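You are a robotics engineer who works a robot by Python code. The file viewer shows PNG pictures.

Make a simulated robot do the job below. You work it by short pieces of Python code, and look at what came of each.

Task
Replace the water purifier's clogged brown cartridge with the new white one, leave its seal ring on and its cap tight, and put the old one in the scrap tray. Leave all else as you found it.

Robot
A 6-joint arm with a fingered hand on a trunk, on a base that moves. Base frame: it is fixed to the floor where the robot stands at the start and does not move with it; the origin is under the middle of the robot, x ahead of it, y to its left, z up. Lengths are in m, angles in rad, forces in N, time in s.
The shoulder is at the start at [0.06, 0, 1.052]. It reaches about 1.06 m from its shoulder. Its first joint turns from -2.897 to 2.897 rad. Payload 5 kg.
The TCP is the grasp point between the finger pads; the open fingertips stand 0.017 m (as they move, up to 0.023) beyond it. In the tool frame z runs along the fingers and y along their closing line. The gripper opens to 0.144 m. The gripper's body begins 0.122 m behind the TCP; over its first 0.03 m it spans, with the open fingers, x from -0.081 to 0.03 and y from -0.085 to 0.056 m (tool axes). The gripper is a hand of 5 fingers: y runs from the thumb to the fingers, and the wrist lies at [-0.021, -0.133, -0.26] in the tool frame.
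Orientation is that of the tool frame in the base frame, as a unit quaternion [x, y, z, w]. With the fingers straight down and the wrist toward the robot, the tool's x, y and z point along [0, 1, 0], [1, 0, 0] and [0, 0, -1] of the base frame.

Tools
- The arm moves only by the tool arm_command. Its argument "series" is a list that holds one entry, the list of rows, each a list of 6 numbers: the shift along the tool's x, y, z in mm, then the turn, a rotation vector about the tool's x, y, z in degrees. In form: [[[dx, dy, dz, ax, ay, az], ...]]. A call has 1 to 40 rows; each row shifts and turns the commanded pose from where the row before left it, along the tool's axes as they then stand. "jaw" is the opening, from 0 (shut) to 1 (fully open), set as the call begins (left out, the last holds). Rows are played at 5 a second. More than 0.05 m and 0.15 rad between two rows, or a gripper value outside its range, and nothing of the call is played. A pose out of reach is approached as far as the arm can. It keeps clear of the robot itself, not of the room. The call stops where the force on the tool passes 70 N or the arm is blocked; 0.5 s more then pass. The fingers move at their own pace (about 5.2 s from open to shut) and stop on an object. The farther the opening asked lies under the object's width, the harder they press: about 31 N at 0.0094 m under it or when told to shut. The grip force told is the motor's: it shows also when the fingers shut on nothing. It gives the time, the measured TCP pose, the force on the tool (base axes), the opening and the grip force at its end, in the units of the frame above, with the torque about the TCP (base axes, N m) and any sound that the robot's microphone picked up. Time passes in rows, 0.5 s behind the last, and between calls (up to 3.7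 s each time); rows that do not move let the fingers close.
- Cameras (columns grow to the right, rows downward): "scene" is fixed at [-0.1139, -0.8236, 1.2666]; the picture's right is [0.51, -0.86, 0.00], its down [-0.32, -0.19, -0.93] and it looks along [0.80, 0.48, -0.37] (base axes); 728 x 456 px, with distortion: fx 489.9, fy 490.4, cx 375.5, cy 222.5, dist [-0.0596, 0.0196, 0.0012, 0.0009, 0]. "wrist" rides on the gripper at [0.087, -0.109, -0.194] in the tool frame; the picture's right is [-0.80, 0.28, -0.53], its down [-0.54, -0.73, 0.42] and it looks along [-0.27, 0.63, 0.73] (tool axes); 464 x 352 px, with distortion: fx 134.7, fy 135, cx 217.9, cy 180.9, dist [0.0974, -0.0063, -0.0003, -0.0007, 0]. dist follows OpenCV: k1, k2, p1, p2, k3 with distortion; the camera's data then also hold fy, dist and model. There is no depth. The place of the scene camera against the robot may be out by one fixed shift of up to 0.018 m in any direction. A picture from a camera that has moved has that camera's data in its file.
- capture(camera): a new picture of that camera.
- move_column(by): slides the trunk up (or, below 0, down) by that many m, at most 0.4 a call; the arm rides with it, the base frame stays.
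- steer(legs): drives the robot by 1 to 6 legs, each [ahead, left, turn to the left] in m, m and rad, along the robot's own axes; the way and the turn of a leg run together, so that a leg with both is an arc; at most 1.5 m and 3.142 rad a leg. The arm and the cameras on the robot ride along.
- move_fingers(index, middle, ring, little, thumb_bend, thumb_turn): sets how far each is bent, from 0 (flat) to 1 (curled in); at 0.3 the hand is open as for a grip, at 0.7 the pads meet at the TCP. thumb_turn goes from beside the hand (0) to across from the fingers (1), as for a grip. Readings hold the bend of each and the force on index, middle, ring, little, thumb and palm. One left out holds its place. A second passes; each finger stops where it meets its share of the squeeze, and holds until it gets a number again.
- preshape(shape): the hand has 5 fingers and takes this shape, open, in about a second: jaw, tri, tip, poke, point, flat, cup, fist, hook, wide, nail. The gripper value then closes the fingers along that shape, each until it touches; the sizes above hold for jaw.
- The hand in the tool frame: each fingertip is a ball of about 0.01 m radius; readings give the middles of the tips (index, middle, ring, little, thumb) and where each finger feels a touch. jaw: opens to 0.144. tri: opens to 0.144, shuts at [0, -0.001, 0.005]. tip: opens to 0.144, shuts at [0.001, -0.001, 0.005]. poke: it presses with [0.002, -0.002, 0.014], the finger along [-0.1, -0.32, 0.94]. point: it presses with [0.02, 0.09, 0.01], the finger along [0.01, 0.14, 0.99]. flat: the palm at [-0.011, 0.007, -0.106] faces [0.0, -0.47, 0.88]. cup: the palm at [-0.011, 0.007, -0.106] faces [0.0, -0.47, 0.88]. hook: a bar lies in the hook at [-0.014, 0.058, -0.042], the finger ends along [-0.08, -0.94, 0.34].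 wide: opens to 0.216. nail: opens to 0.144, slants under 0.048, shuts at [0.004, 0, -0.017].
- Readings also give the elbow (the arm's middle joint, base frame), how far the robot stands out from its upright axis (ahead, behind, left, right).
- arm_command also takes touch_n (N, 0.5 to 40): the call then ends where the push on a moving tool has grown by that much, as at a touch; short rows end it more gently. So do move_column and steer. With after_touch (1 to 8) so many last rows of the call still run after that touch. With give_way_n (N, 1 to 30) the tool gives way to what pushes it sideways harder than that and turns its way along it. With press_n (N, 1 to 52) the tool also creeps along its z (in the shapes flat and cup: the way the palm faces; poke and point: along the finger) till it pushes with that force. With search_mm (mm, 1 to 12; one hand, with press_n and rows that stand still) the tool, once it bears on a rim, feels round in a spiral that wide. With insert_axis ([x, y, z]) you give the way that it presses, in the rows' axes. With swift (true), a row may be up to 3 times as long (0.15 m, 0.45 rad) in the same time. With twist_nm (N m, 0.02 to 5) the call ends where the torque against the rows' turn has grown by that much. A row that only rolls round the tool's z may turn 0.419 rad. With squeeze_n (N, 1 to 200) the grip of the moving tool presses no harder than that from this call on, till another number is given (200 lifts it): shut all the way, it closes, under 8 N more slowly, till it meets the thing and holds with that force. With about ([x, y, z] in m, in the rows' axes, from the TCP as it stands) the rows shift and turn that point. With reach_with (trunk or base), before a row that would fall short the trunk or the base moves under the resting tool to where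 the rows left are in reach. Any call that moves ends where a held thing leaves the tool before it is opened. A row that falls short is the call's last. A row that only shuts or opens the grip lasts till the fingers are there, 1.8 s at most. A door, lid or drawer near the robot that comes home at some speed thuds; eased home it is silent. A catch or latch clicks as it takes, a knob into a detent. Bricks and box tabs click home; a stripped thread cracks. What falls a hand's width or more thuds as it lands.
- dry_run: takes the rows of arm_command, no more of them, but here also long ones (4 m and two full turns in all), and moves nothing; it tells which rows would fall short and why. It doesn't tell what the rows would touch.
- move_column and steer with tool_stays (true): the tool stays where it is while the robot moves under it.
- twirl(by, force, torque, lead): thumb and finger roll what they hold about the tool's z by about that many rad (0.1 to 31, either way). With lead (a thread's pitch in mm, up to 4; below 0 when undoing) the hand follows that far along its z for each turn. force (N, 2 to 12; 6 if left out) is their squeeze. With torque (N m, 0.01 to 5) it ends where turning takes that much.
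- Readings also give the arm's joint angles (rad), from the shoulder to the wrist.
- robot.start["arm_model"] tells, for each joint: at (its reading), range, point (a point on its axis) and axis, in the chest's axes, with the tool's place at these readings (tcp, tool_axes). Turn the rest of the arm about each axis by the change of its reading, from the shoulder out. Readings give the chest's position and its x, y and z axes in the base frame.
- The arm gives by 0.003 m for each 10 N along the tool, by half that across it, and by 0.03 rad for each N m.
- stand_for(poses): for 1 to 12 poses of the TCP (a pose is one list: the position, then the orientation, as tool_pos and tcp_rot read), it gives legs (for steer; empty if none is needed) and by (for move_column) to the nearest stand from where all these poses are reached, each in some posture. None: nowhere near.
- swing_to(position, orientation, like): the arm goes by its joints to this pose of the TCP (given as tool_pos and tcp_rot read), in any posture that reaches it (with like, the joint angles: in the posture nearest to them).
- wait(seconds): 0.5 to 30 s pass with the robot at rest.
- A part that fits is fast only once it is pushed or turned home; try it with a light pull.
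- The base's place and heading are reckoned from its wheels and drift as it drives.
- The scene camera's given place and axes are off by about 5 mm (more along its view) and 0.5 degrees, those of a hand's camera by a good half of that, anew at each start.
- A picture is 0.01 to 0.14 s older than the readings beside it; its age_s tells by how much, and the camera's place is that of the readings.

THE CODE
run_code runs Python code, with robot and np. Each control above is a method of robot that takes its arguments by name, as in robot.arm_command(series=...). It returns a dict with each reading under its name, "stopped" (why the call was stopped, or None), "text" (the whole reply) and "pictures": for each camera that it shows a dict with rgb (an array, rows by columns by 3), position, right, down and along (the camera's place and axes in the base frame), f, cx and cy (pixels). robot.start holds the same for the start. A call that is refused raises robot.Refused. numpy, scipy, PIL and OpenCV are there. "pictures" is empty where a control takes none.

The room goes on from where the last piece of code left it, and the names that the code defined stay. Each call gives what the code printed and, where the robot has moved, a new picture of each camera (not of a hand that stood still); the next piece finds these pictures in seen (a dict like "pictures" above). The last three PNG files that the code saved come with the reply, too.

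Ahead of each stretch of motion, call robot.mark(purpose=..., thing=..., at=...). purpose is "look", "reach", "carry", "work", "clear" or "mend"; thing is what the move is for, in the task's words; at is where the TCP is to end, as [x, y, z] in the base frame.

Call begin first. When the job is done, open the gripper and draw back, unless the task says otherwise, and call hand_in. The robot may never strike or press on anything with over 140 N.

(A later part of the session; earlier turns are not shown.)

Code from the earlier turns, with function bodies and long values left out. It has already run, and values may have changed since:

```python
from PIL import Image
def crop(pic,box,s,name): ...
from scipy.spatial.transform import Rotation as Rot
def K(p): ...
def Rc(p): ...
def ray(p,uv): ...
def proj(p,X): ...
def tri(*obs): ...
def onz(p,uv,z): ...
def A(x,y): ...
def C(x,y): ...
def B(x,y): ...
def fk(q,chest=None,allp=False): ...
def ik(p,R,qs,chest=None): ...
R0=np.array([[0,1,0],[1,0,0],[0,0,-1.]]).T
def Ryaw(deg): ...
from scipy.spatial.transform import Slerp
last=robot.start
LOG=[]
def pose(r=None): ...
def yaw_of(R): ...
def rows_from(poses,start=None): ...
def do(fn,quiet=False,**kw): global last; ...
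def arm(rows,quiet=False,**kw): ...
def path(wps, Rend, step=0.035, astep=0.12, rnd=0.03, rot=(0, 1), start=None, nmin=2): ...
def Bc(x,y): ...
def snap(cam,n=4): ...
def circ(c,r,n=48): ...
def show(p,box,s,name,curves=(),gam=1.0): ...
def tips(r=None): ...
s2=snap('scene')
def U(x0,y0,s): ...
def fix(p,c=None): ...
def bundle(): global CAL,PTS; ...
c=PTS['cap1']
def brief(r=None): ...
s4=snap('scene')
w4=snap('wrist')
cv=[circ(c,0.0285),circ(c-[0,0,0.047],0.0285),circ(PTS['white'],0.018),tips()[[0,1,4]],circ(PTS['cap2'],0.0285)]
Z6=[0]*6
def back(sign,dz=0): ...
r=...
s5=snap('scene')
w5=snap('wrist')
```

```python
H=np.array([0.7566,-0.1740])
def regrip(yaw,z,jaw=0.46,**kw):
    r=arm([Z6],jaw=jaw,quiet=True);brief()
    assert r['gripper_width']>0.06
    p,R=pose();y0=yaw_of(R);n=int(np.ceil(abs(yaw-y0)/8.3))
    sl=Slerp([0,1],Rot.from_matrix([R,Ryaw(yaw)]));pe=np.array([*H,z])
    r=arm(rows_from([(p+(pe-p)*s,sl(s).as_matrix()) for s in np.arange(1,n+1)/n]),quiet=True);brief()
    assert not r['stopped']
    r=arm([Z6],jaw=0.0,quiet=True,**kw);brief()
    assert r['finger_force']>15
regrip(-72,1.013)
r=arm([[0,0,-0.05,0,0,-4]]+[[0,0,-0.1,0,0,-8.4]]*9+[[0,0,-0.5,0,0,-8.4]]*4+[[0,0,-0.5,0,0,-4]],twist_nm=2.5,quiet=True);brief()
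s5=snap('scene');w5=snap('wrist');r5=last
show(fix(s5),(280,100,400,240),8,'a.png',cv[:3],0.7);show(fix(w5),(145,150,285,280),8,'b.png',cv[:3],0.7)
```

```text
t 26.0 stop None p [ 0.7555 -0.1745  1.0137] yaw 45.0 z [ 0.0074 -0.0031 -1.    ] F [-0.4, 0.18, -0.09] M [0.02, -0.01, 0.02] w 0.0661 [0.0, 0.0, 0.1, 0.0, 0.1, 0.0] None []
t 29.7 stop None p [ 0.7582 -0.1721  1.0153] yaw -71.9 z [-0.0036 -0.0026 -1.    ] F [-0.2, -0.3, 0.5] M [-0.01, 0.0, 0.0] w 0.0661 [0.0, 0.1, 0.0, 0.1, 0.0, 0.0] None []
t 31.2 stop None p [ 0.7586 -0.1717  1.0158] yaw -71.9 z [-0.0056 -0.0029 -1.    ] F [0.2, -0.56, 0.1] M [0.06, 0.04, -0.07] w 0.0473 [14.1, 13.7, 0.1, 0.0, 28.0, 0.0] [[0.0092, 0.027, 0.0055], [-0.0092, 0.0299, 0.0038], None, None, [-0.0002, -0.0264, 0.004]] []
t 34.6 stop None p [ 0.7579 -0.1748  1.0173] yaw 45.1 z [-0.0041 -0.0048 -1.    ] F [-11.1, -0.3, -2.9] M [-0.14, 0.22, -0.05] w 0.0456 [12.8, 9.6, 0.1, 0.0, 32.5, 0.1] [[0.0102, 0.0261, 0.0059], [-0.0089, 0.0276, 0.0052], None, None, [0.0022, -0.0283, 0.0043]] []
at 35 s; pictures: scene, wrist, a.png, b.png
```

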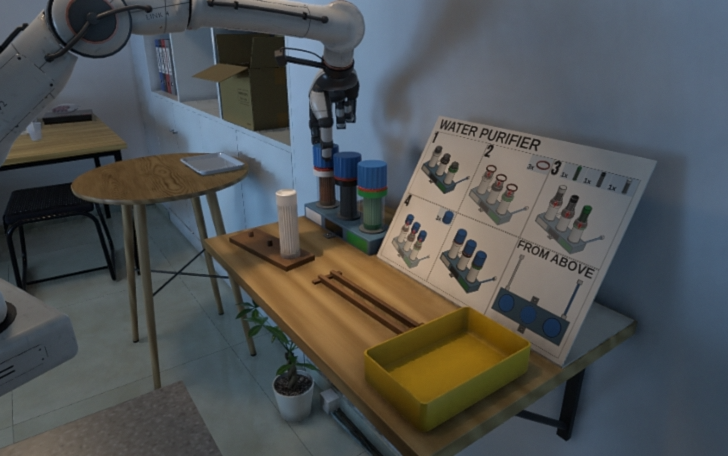

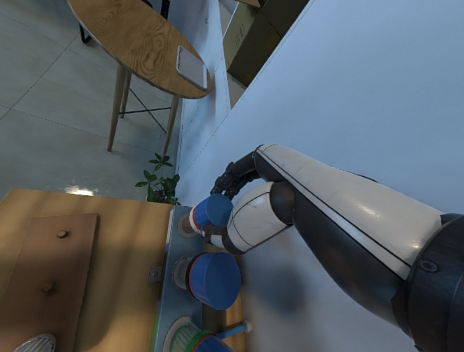

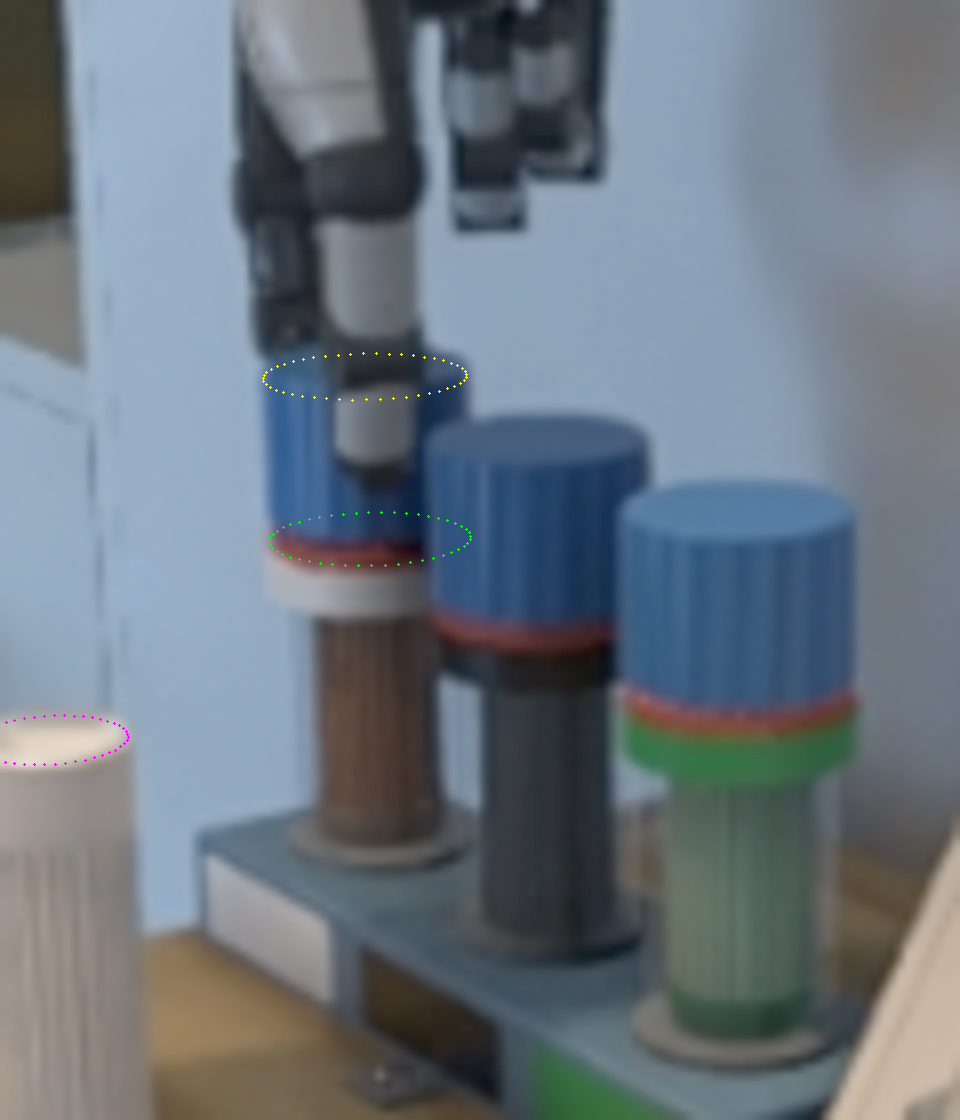

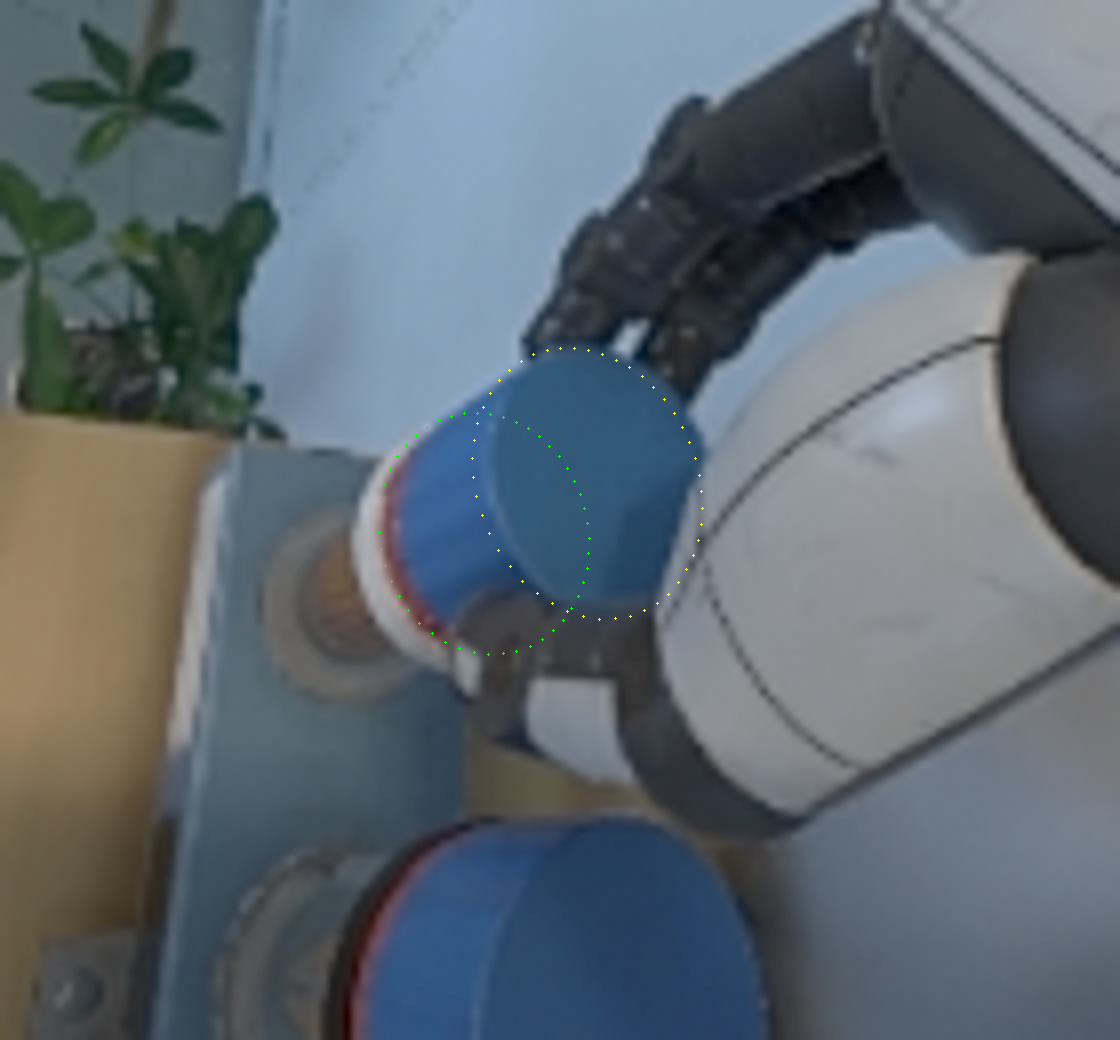

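```python
def T(p,R): M=np.eye(4);M[:3,:3]=R;M[:3,3]=p;return M
def Trow(r): return T(np.array(r[:3])/1000,Rot.from_rotvec(np.radians(r[3:])).as_matrix())
inv=np.linalg.inv
M=T(robot.start['tool_pos'],R0)
M=M@inv(T(*pose(LOG[0])))@T([0.768,-0.169,1.06],Ryaw(-78));print(M[:3,3],M[:3,2],LOG[1]['tool_pos'])
M=M@inv(T(*pose(LOG[1])))@T([0.7562,-0.1734,1.013],Ryaw(-72));print(M[:3,3],M[:3,2],LOG[2]['tool_pos'])
M=M@Trow([0,2.2,1,0,0,0]);print(M[:3,3],LOG[3]['tool_pos'])
M=M@Trow([0,0,-1.27,0,0,-117.2]);print(M[:3,3],LOG[5]['tool_pos'],LOG[6]['tool_pos'])
M=M@Trow([0,0,-2.85,0,0,0]);print(M[:3,3],LOG[9]['tool_pos'])
M=M@inv(T(*pose(LOG[9])))@T([*H,1.013],Ryaw(-72));print(M[:3,3],M[:3,2],LOG[10]['tool_pos'])
M=M@Trow([0,0,-3.45,0,0,-117.2]);print(M[:3,3],LOG[12]['tool_pos'],len(LOG))
p,R=pose()
ps=[(p+[-0.0015,0,0.002],R)]+[(p+[-0.0018,0,0.002+0.004*i],R) for i in range(1,6)]
rows=rows_from(ps)
robot.mark(purpose='work',thing="lift the housing's cap off",at=list(ps[-1][0]))
r=arm(rows,touch_n=7,quiet=True);brief()
```

```text
[ 0.7676 -0.168   1.0586] [-0.0014 -0.0014 -1.    ] [0.7678, -0.1698, 1.0601]
[ 0.7561 -0.1716  1.0115] [ 0.0026 -0.001  -1.    ] [0.7571, -0.1713, 1.0136]
[ 0.7568 -0.1737  1.0105] [0.7564, -0.1742, 1.0103]
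[ 0.7568 -0.1737  1.0117] [0.757, -0.1754, 1.0113] [0.7574, -0.1731, 1.0137]
[ 0.7568 -0.1737  1.0146] [0.7555, -0.1745, 1.0137]
[ 0.7579 -0.1732  1.0139] [-0.0048  0.002  -1.    ] [0.7582, -0.1721, 1.0153]
[ 0.7579 -0.1732  1.0173] [0.7579, -0.1748, 1.0173] 13
t 35.8 stop stopped in row 3: the force on the tool changed by as much as was asked; the commanded pose now lies on the row's line, as far along as the tool got p [ 0.7553 -0.1733  1.0177] yaw 45.0 z [-0.0105 -0.0043 -0.9999] F [-7.6, 2.0, -1.3] M [-0.07, 0.06, -0.03] w 0.0453 [13.5, 12.6, 0.0, 0.0, 31.5, 0.0] [[0.0098, 0.026, 0.0066], [-0.0089, 0.0273, 0.0056], None, None, [-0.0003, -0.0282, 0.0041]] []
at 36 s; pictures: scene, wrist
```

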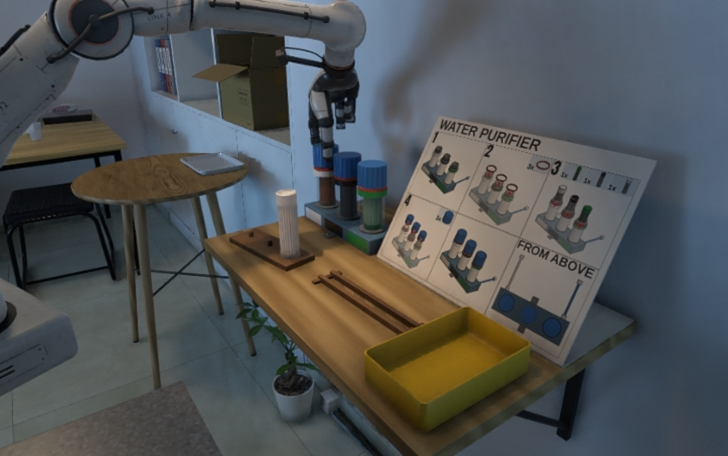

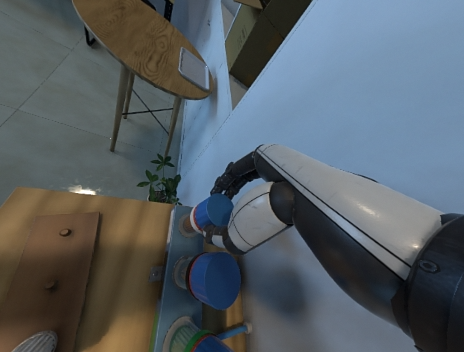

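```python
CMD=M.copy();CMD[:3,3]=[0.7562,-0.1732,1.018]
def cmd(): return CMD[:3,3].copy(),CMD[:3,:3].copy()
def arm(rows,quiet=True,**kw):
    global CMD
    r=do(robot.arm_command,quiet=quiet,series=[rows],**kw)
    Ms=[];M=CMD
    for row in rows:
        Ms+=[M@Trow(np.array(row)*s) for s in np.linspace(0,1,21)];M=Ms[-1]
    if r['stopped'] or 'press_n' in kw:
        p,R=pose(r)
        M=min(Ms,key=lambda m:np.linalg.norm(m[:3,3]-p)+0.1*Rot.from_matrix(m[:3,:3].T@R).magnitude()).copy()
        if 'press_n' in kw: M[2,3]=p[2]
    CMD=M;brief(r);return r
def go(wps,Rend,jaw=None,akw={},**kw):
    ps=path(wps,Rend,start=cmd(),**kw);k=dict(akw)
    if jaw is not None:k['jaw']=jaw
    return arm(rows_from(ps,cmd()),**k)
def regrip(yaw,z,jaw=0.46,**kw):
    r=arm([Z6],jaw=jaw)
    assert r['gripper_width']>0.06
    p,R=cmd();y0=yaw_of(R);sg=np.sign(yaw-y0)
    rows=rows_from([(np.array([*H,z]),Ryaw(y0+sg*7))],cmd())
    w=np.array([12,16,16.4,16.4,16.4,16,12,6]);w=w/w.sum()*(abs(yaw-y0)-7)
    r=arm(rows+[[0,0,0,0,0,float(-sg*a)] for a in w])
    assert not r['stopped']
    r=arm([Z6],jaw=0.0,**kw)
    assert r['finger_force']>15
H=np.array([0.7558,-0.1738])
robot.mark(purpose='work',thing="unscrew the housing's cap",at=[*H,1.017])
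regrip(-72,1.012)
r=arm([[0,0,-0.05,0,0,-4]]+[[0,0,-0.1,0,0,-8.4]]*8+[[0,0,-0.6,0,0,-8.4]]*5+[[0,0,-0.6,0,0,-4]],twist_nm=2.5)
s5=snap('scene');w5=snap('wrist');r5=last
show(fix(s5),(280,100,400,240),8,'a.png',cv[:3],0.7);show(fix(w5),(145,150,285,280),8,'b.png',cv[:3],0.7)
```

```text
t 37.7 stop None p [ 0.7551 -0.1735  1.0176] yaw 45.0 z [-0.0097 -0.0025 -1.    ] F [-1.55, 0.6, 0.14] M [-0.03, 0.02, -0.02] w 0.0663 [0.1, 0.0, 0.0, 0.0, 0.1, 0.1] None []
t 40.3 stop None p [ 0.7564 -0.173   1.0138] yaw -72.2 z [ 0.0056  0.0029 -1.    ] F [0.3, -1.0, 0.9] M [-0.02, -0.01, -0.04] w 0.0663 [0.0, 0.1, 0.0, 0.1, 0.0, 0.1] None []
t 41.8 stop None p [ 0.7569 -0.1731  1.0119] yaw -72.2 z [ 0.0023 -0.0017 -1.    ] F [0.16, -0.4, 0.14] M [-0.05, -0.05, -0.05] w 0.0475 [14.9, 15.2, 0.0, 0.1, 29.2, 0.1] [[0.0112, 0.0285, 0.0058], [-0.0101, 0.0299, 0.0049], None, None, [-0.0011, -0.0276, 0.0036]] []
t 45.2 stop None p [ 0.7561 -0.1733  1.0137] yaw 45.3 z [-0.0015 -0.0037 -1.    ] F [-1.6, -4.0, -6.1] M [-0.06, 0.04, -0.02] w 0.0452 [13.0, 13.7, 0.0, 0.0, 30.9, 0.0] [[0.0109, 0.026, 0.0063], [-0.0122, 0.027, 0.0048], None, None, [-0.0008, -0.0282, 0.004]] []
at 45 s; pictures: scene, wrist, a.png, b.png
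```

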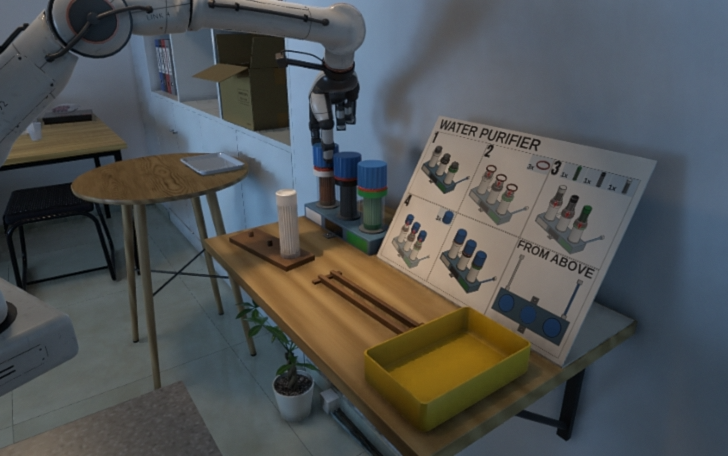

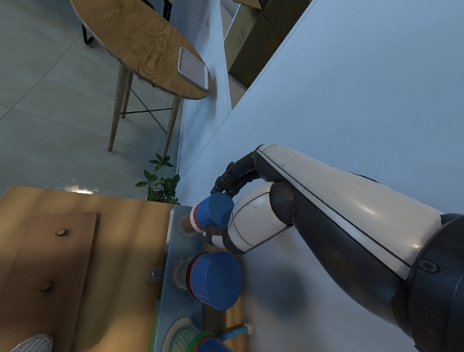

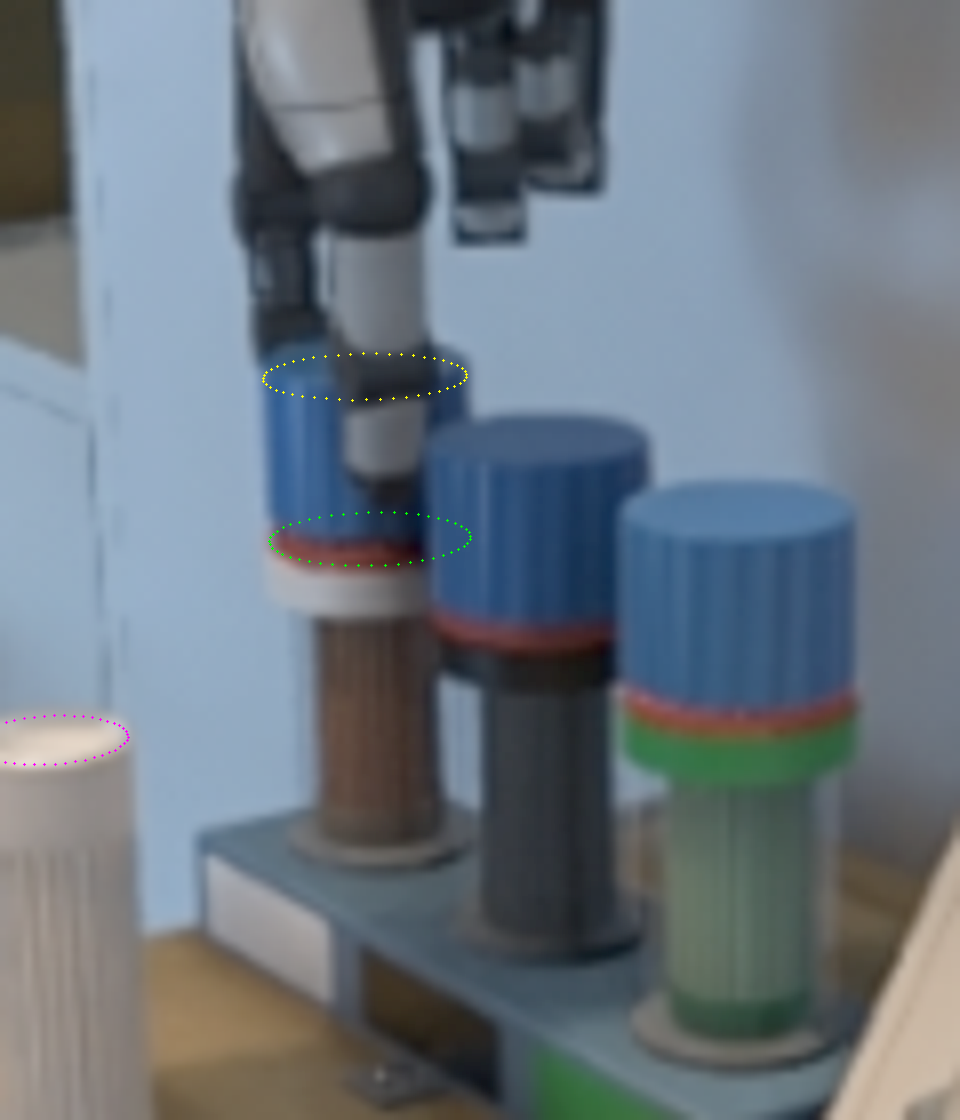

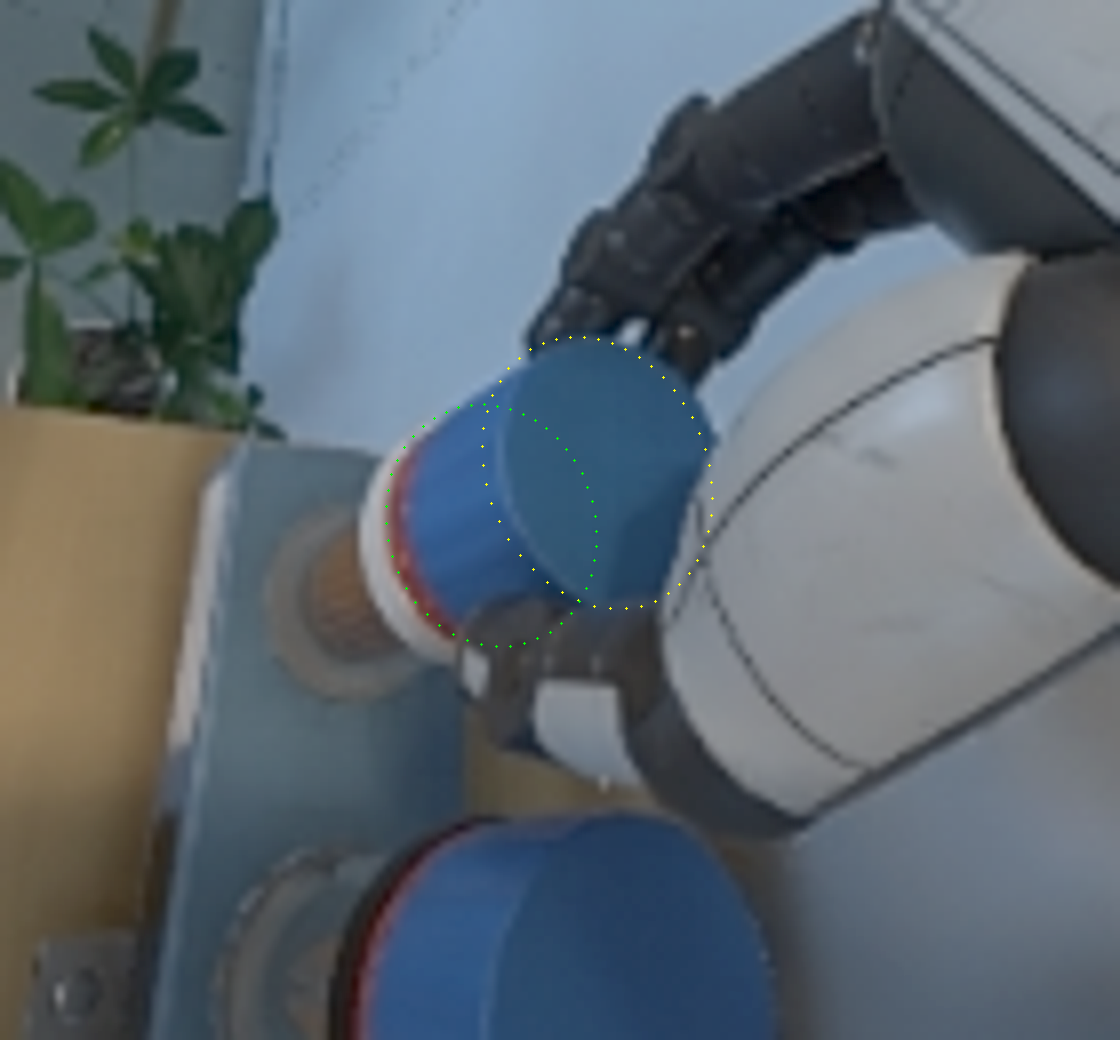

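```python
regrip(-72,1.0125)
r=arm([[0,0,-0.05,0,0,-4]]+[[0,0,-0.1,0,0,-8.4]]*8+[[0,0,-0.6,0,0,-8.4]]*5+[[0,0,-0.6,0,0,-4]],twist_nm=2.5)
s6=snap('scene');w6=snap('wrist');r6=last
show(fix(s6),(280,100,400,240),8,'a.png',cv[:3],0.7);show(fix(w6),(145,150,285,280),8,'b.png',cv[:3],0.7)
```

```text
t 47.5 stop None p [ 0.7558 -0.1733  1.0137] yaw 45.3 z [-0.0026 -0.0011 -1.    ] F [0.1, -0.25, -0.37] M [-0.03, 0.04, 0.0] w 0.0653 [0.0, 0.1, 0.0, 0.0, 0.1, 0.0] None []
t 50.1 stop None p [ 0.7564 -0.1733  1.0134] yaw -72.1 z [ 0.0036  0.0026 -1.    ] F [0.3, 0.2, -0.1] M [0.0, -0.01, 0.03] w 0.0653 [0.1, 0.0, 0.0, 0.0, 0.1, 0.0] None []
t 51.6 stop None p [ 0.7568 -0.1736  1.0129] yaw -71.9 z [ 0.0023 -0.0017 -1.    ] F [0.03, -0.5, 0.06] M [-0.07, -0.07, 0.05] w 0.0459 [14.4, 14.5, 0.0, 0.0, 28.5, 0.0] [[0.0088, 0.0296, 0.0056], [-0.0111, 0.0272, 0.0058], None, None, [0.0003, -0.0275, 0.003]] []
t 55.0 stop None p [ 0.7568 -0.1752  1.0138] yaw 45.4 z [ 0.0059 -0.0067 -1.    ] F [-1.0, -2.4, -3.8] M [-0.07, 0.08, 0.0] w 0.0445 [13.8, 14.9, 0.0, 0.1, 29.2, 0.0] [[0.0095, 0.027, 0.0064], [-0.0105, 0.0262, 0.0057], None, None, [-0.0001, -0.0293, 0.0035]] []
at 55 s; pictures: scene, wrist, a.png, b.png
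```

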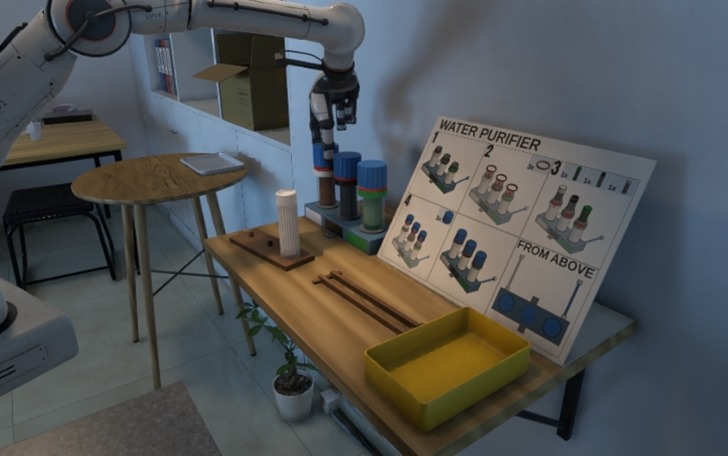

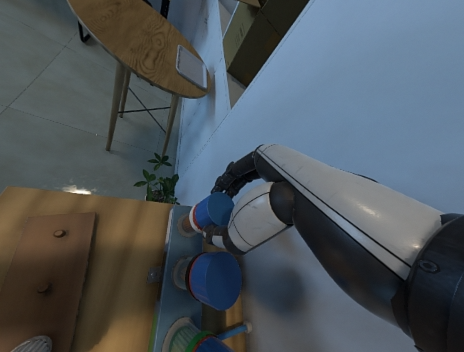

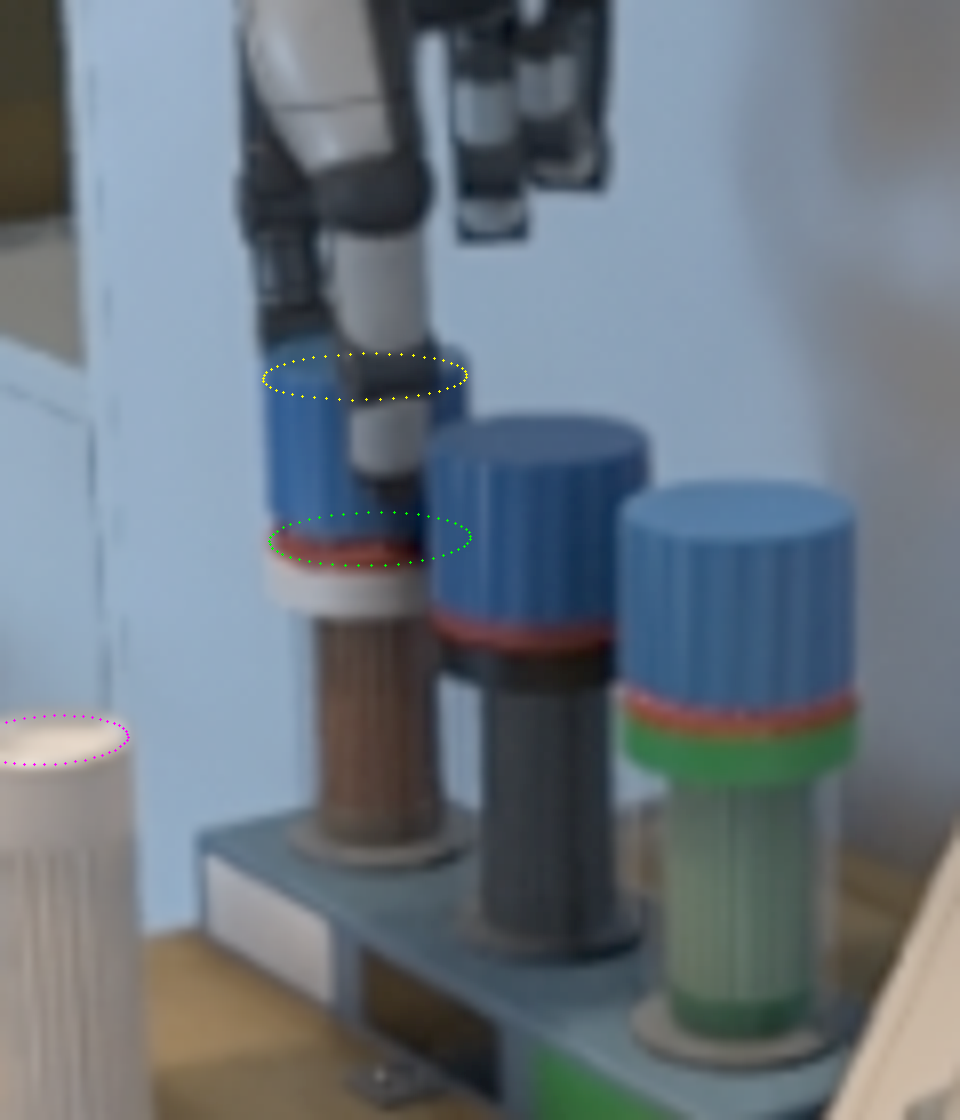

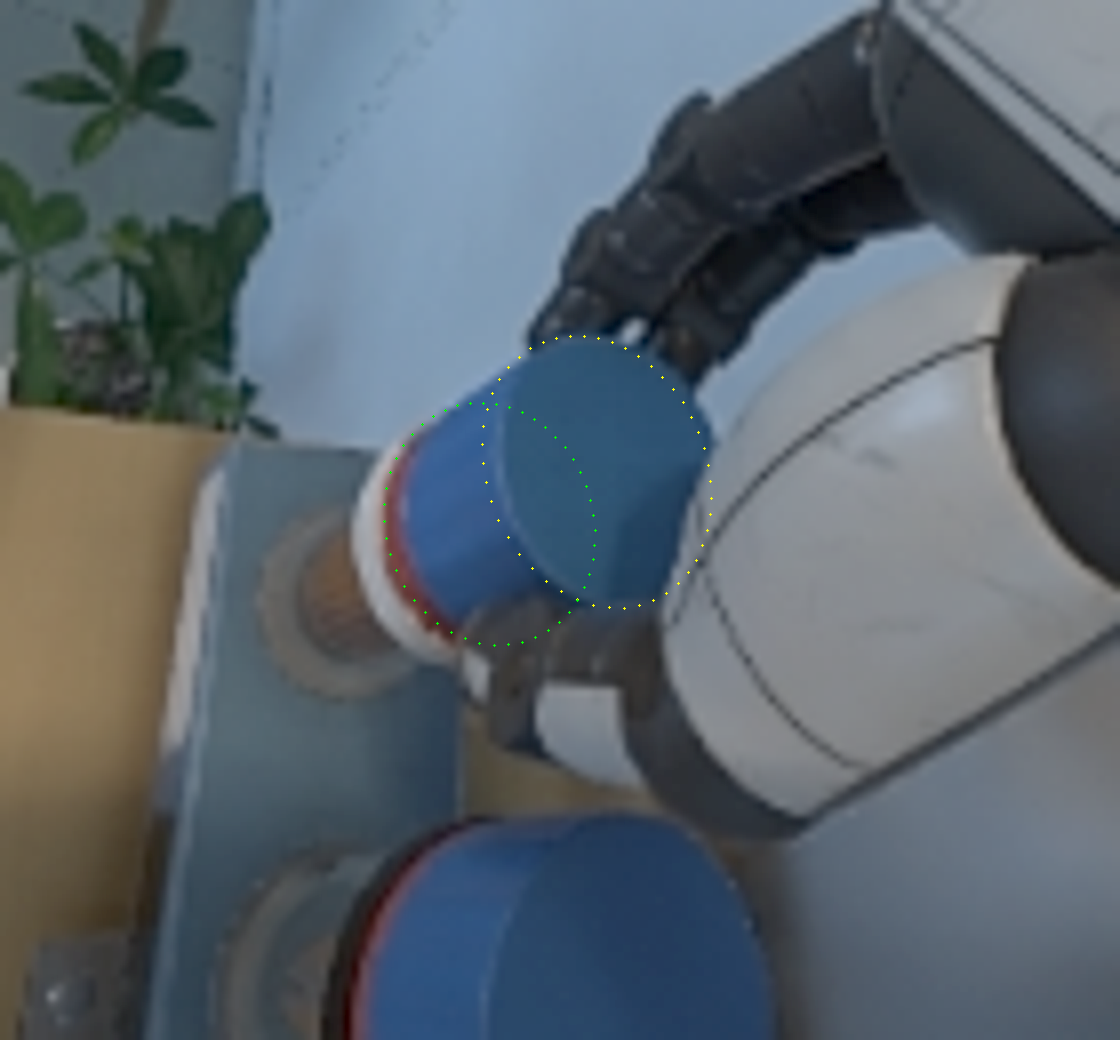

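```python
regrip(-74,1.0145)
r=arm([[0,0,-0.05,0,0,-4]]+[[0,0,-0.1,0,0,-8.4]]*9+[[0,0,-0.6,0,0,-8.4]]*5+[[0,0,-0.6,0,0,-3]],twist_nm=2.5);print(cmd()[0])
s6=snap('scene');w6=snap('wrist');r6=last
show(fix(s6),(280,100,400,240),8,'a.png',cv[:3],0.7);show(fix(w6),(145,150,285,280),8,'b.png',cv[:3],0.7)
```

```text
t 56.9 stop None p [ 0.7565 -0.1752  1.0137] yaw 45.4 z [ 0.0003 -0.0045 -1.    ] F [0.04, -0.25, -0.54] M [0.01, -0.03, 0.0] w 0.0656 [0.0, 0.1, 0.0, 0.0, 0.0, 0.0] None []
t 59.5 stop None p [ 0.7565 -0.172   1.0155] yaw -74.0 z [ 0.004   0.0006 -1.    ] F [-0.9, -0.1, 0.2] M [0.0, -0.01, 0.01] w 0.0655 [0.0, 0.1, 0.0, 0.0, 0.0, 0.0] None []
t 61.0 stop None p [ 0.7564 -0.1737  1.0142] yaw -73.8 z [-0.0017 -0.0023 -1.    ] F [0.58, -1.17, -0.05] M [-0.04, -0.05, 0.04] w 0.0468 [15.5, 14.3, 0.0, 0.0, 28.1, 0.0] [[0.0096, 0.0278, 0.0064], [-0.0091, 0.0291, 0.0052], None, None, [-0.0003, -0.0269, 0.0046]] []
t 64.5 stop None p [ 0.7561 -0.1745  1.0164] yaw 50.7 z [ 0.0012 -0.0026 -1.    ] F [0.6, -3.8, -5.8] M [-0.09, 0.06, -0.04] w 0.0453 [14.4, 13.7, 0.1, 0.0, 30.5, 0.0] [[0.0104, 0.0266, 0.0054], [-0.0109, 0.0267, 0.0059], None, None, [-0.0002, -0.0275, 0.0044]] []
[ 0.7558 -0.1738  1.019 ]
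at 65 s; pictures: scene, wrist, a.png, b.png
```

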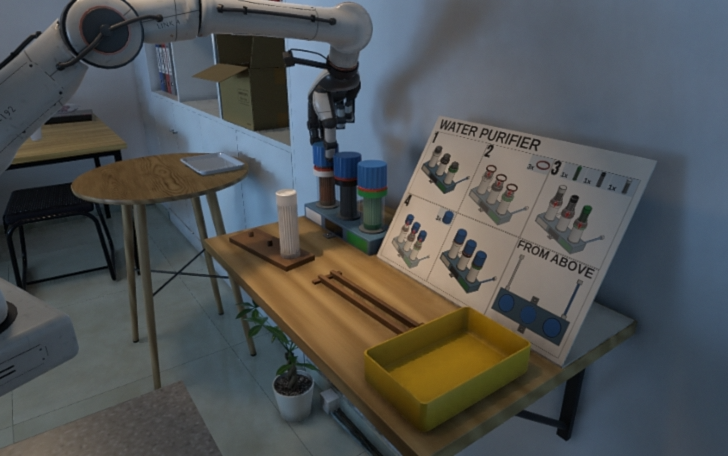

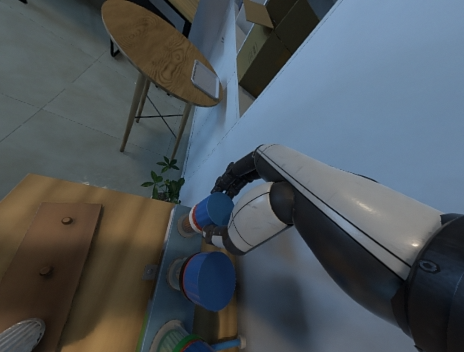

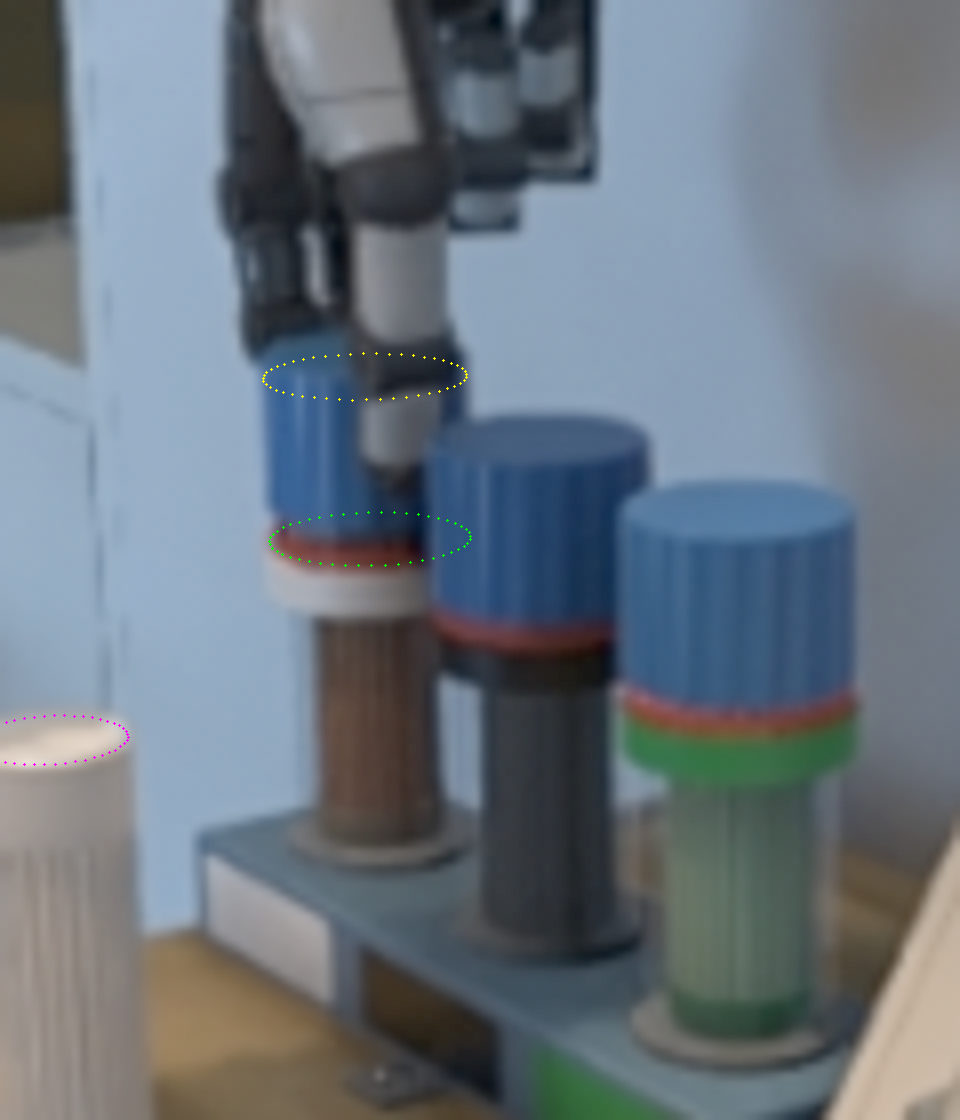

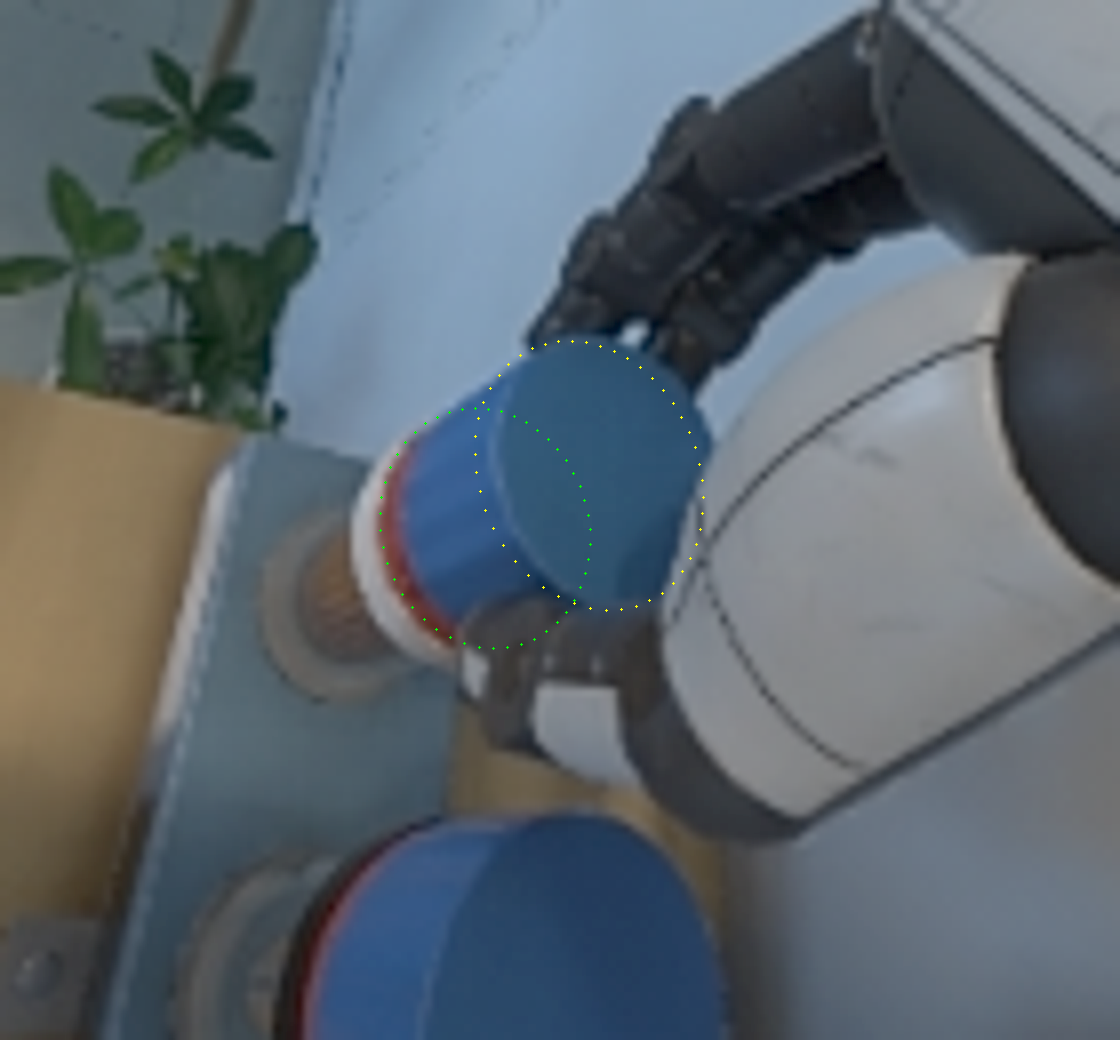

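```python
regrip(-74,1.0155)
r=arm([[0,0,-0.05,0,0,-4]]+[[0,0,-0.1,0,0,-8.4]]*9+[[0,0,-0.6,0,0,-8.4]]*5+[[0,0,-0.6,0,0,-3]],twist_nm=2.5);print(cmd()[0])
s7=snap('scene');w7=snap('wrist');r7=last
show(fix(s7),(280,100,400,240),8,'a.png',cv[:3],0.7);show(fix(w7),(145,150,285,280),8,'b.png',cv[:3],0.7)
```

```text
t 66.5 stop None p [ 0.7558 -0.1746  1.0163] yaw 50.8 z [ 0.  0. -1.] F [0.12, -0.28, -0.52] M [-0.02, 0.03, -0.01] w 0.0658 [0.1, 0.1, 0.0, 0.0, 0.0, 0.1] None []
t 69.1 stop None p [ 0.7562 -0.172   1.0164] yaw -74.3 z [ 0.004   0.0005 -1.    ] F [0.4, 0.8, 0.4] M [-0.03, -0.05, 0.06] w 0.0664 [0.0, 0.1, 0.1, 0.1, 0.0, 0.0] None []
t 70.6 stop None p [ 0.755  -0.1726  1.0174] yaw -74.0 z [ 0.0003 -0.002  -1.    ] F [0.67, -0.78, 0.18] M [0.0, 0.0, -0.04] w 0.0484 [14.9, 13.0, 0.0, 0.0, 27.2, 0.0] [[0.0107, 0.0276, 0.0055], [-0.0107, 0.0291, 0.0053], None, None, [-0.0012, -0.0273, 0.0039]] []
t 74.2 stop None p [ 0.7564 -0.1753  1.017 ] yaw 50.7 z [ 0.0031 -0.0032 -1.    ] F [-2.4, -2.2, -5.0] M [-0.05, 0.08, -0.03] w 0.0467 [14.7, 12.2, 0.1, 0.1, 30.0, 0.1] [[0.0102, 0.0276, 0.0056], [-0.0101, 0.0271, 0.0056], None, None, [-0.0004, -0.0282, 0.0039]] []
[ 0.7558 -0.1738  1.02  ]
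at 74 s; pictures: scene, wrist, a.png, b.png
```

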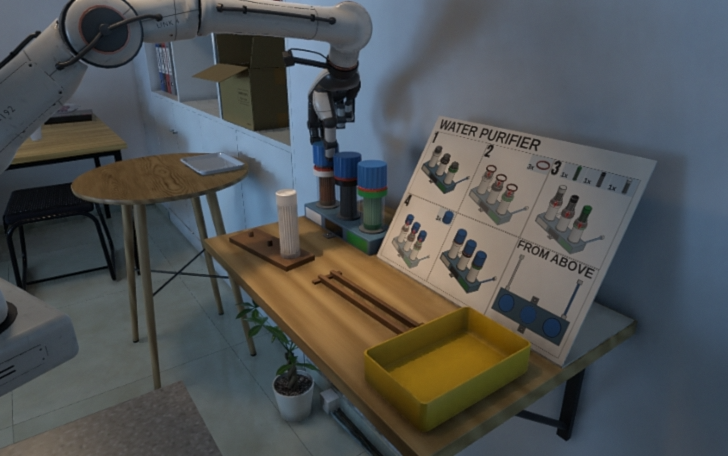

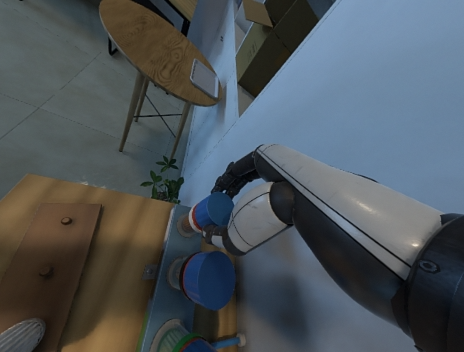

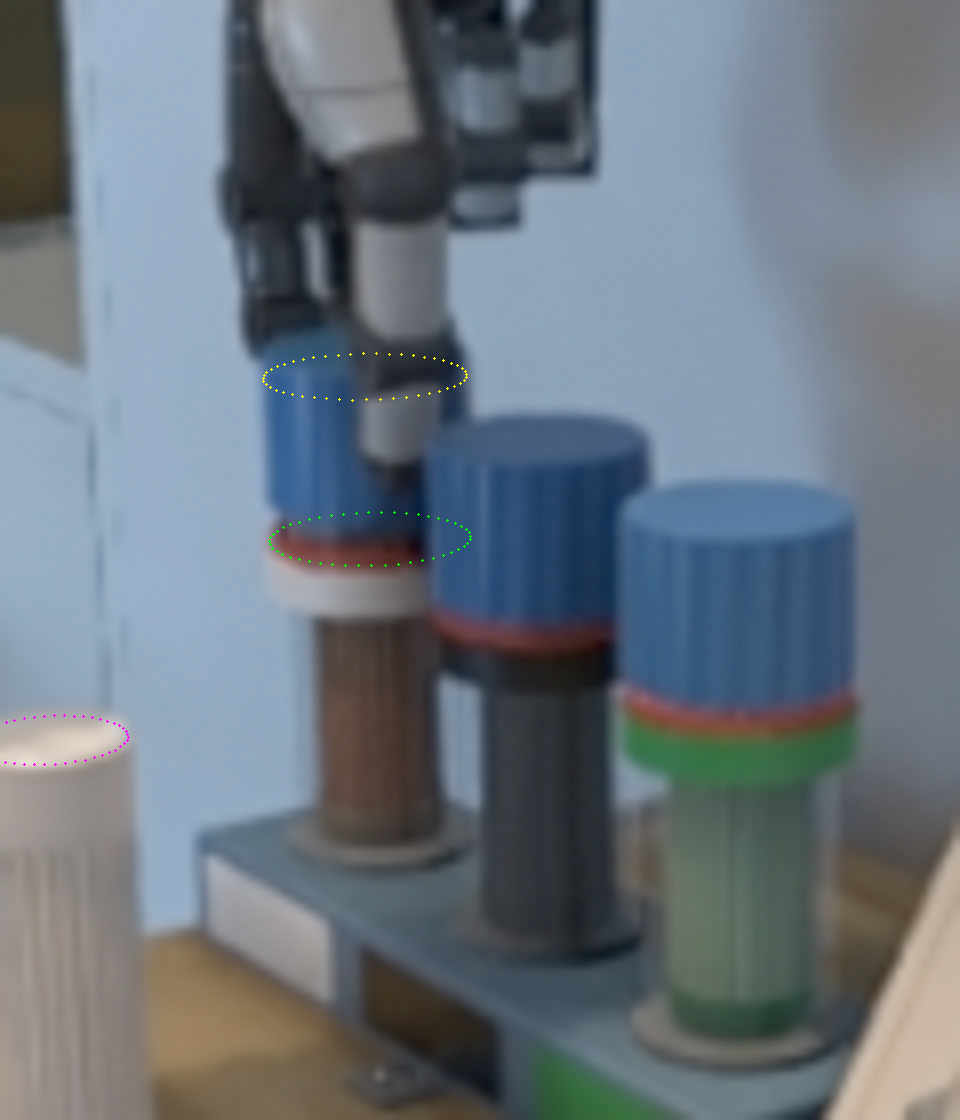

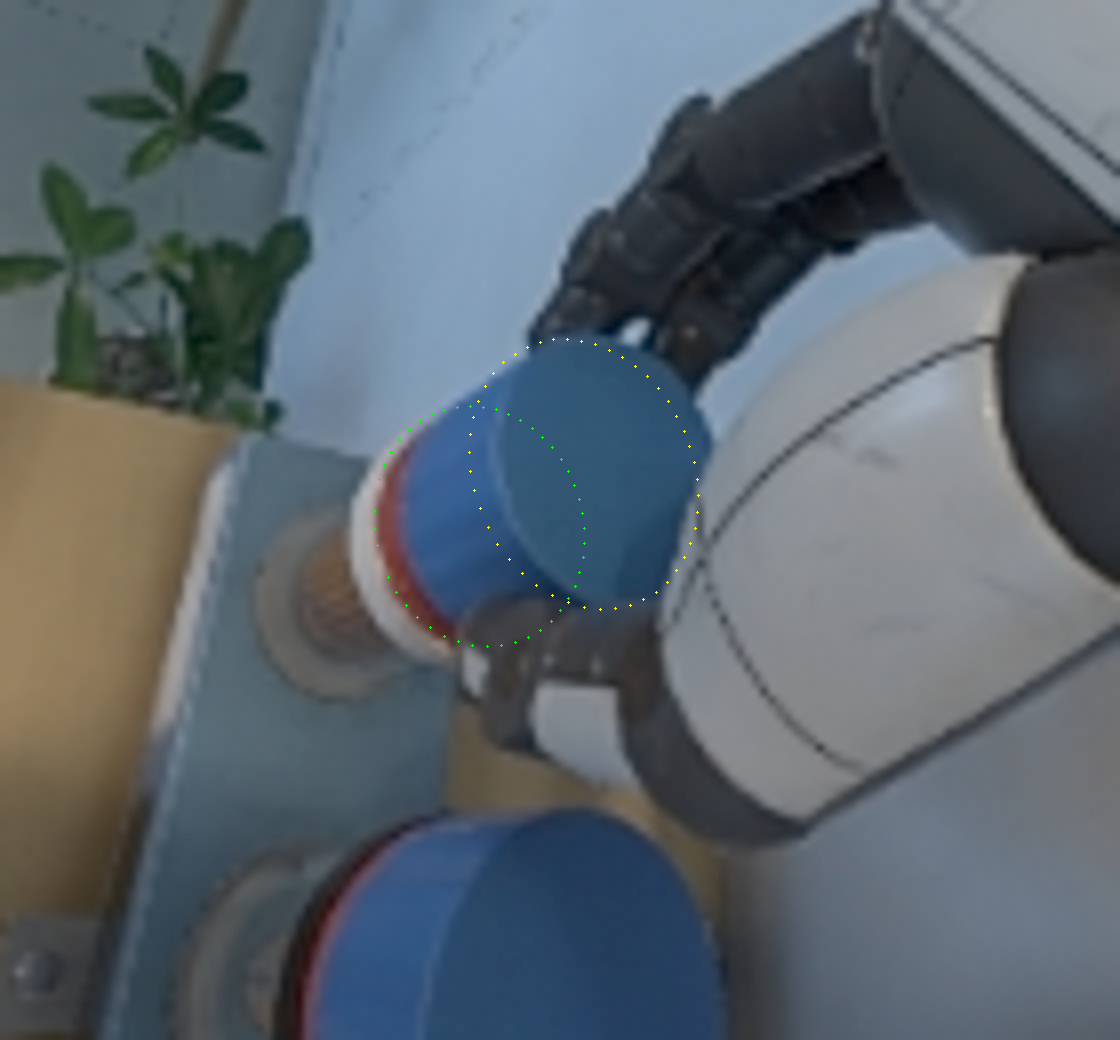

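```python
def edge(p):
    im=p['rgb'].astype(float)[156:172,316:323].mean(1);d=(im[:,2]-im[:,0])/im.sum(1)
    th=d[:4].mean()*0.5;i=np.argmax(d<th);return 156+i-1+(d[i-1]-th)/(d[i-1]-d[i])
for n,p in (('0',s2),('117',s4),('468',s5),('711',s6),('836',s7)): print(n,round(edge(p),2),round((edge(s2)-edge(p))*2.27,2))
ims=[np.array(Image.fromarray(p['rgb']).crop((308,134,340,182)).resize((256,384),Image.BICUBIC)) for p in (s2,s4,s5,s6,s7)]
Image.fromarray((255*(np.hstack(ims)/255)**.7).astype(np.uint8)).save('a.png')
```

```text
0 167.36 0.0
117 166.97 0.87
468 166.18 2.68
711 165.59 4.0
836 165.3 4.67
at 74 s; pictures: a.png
```

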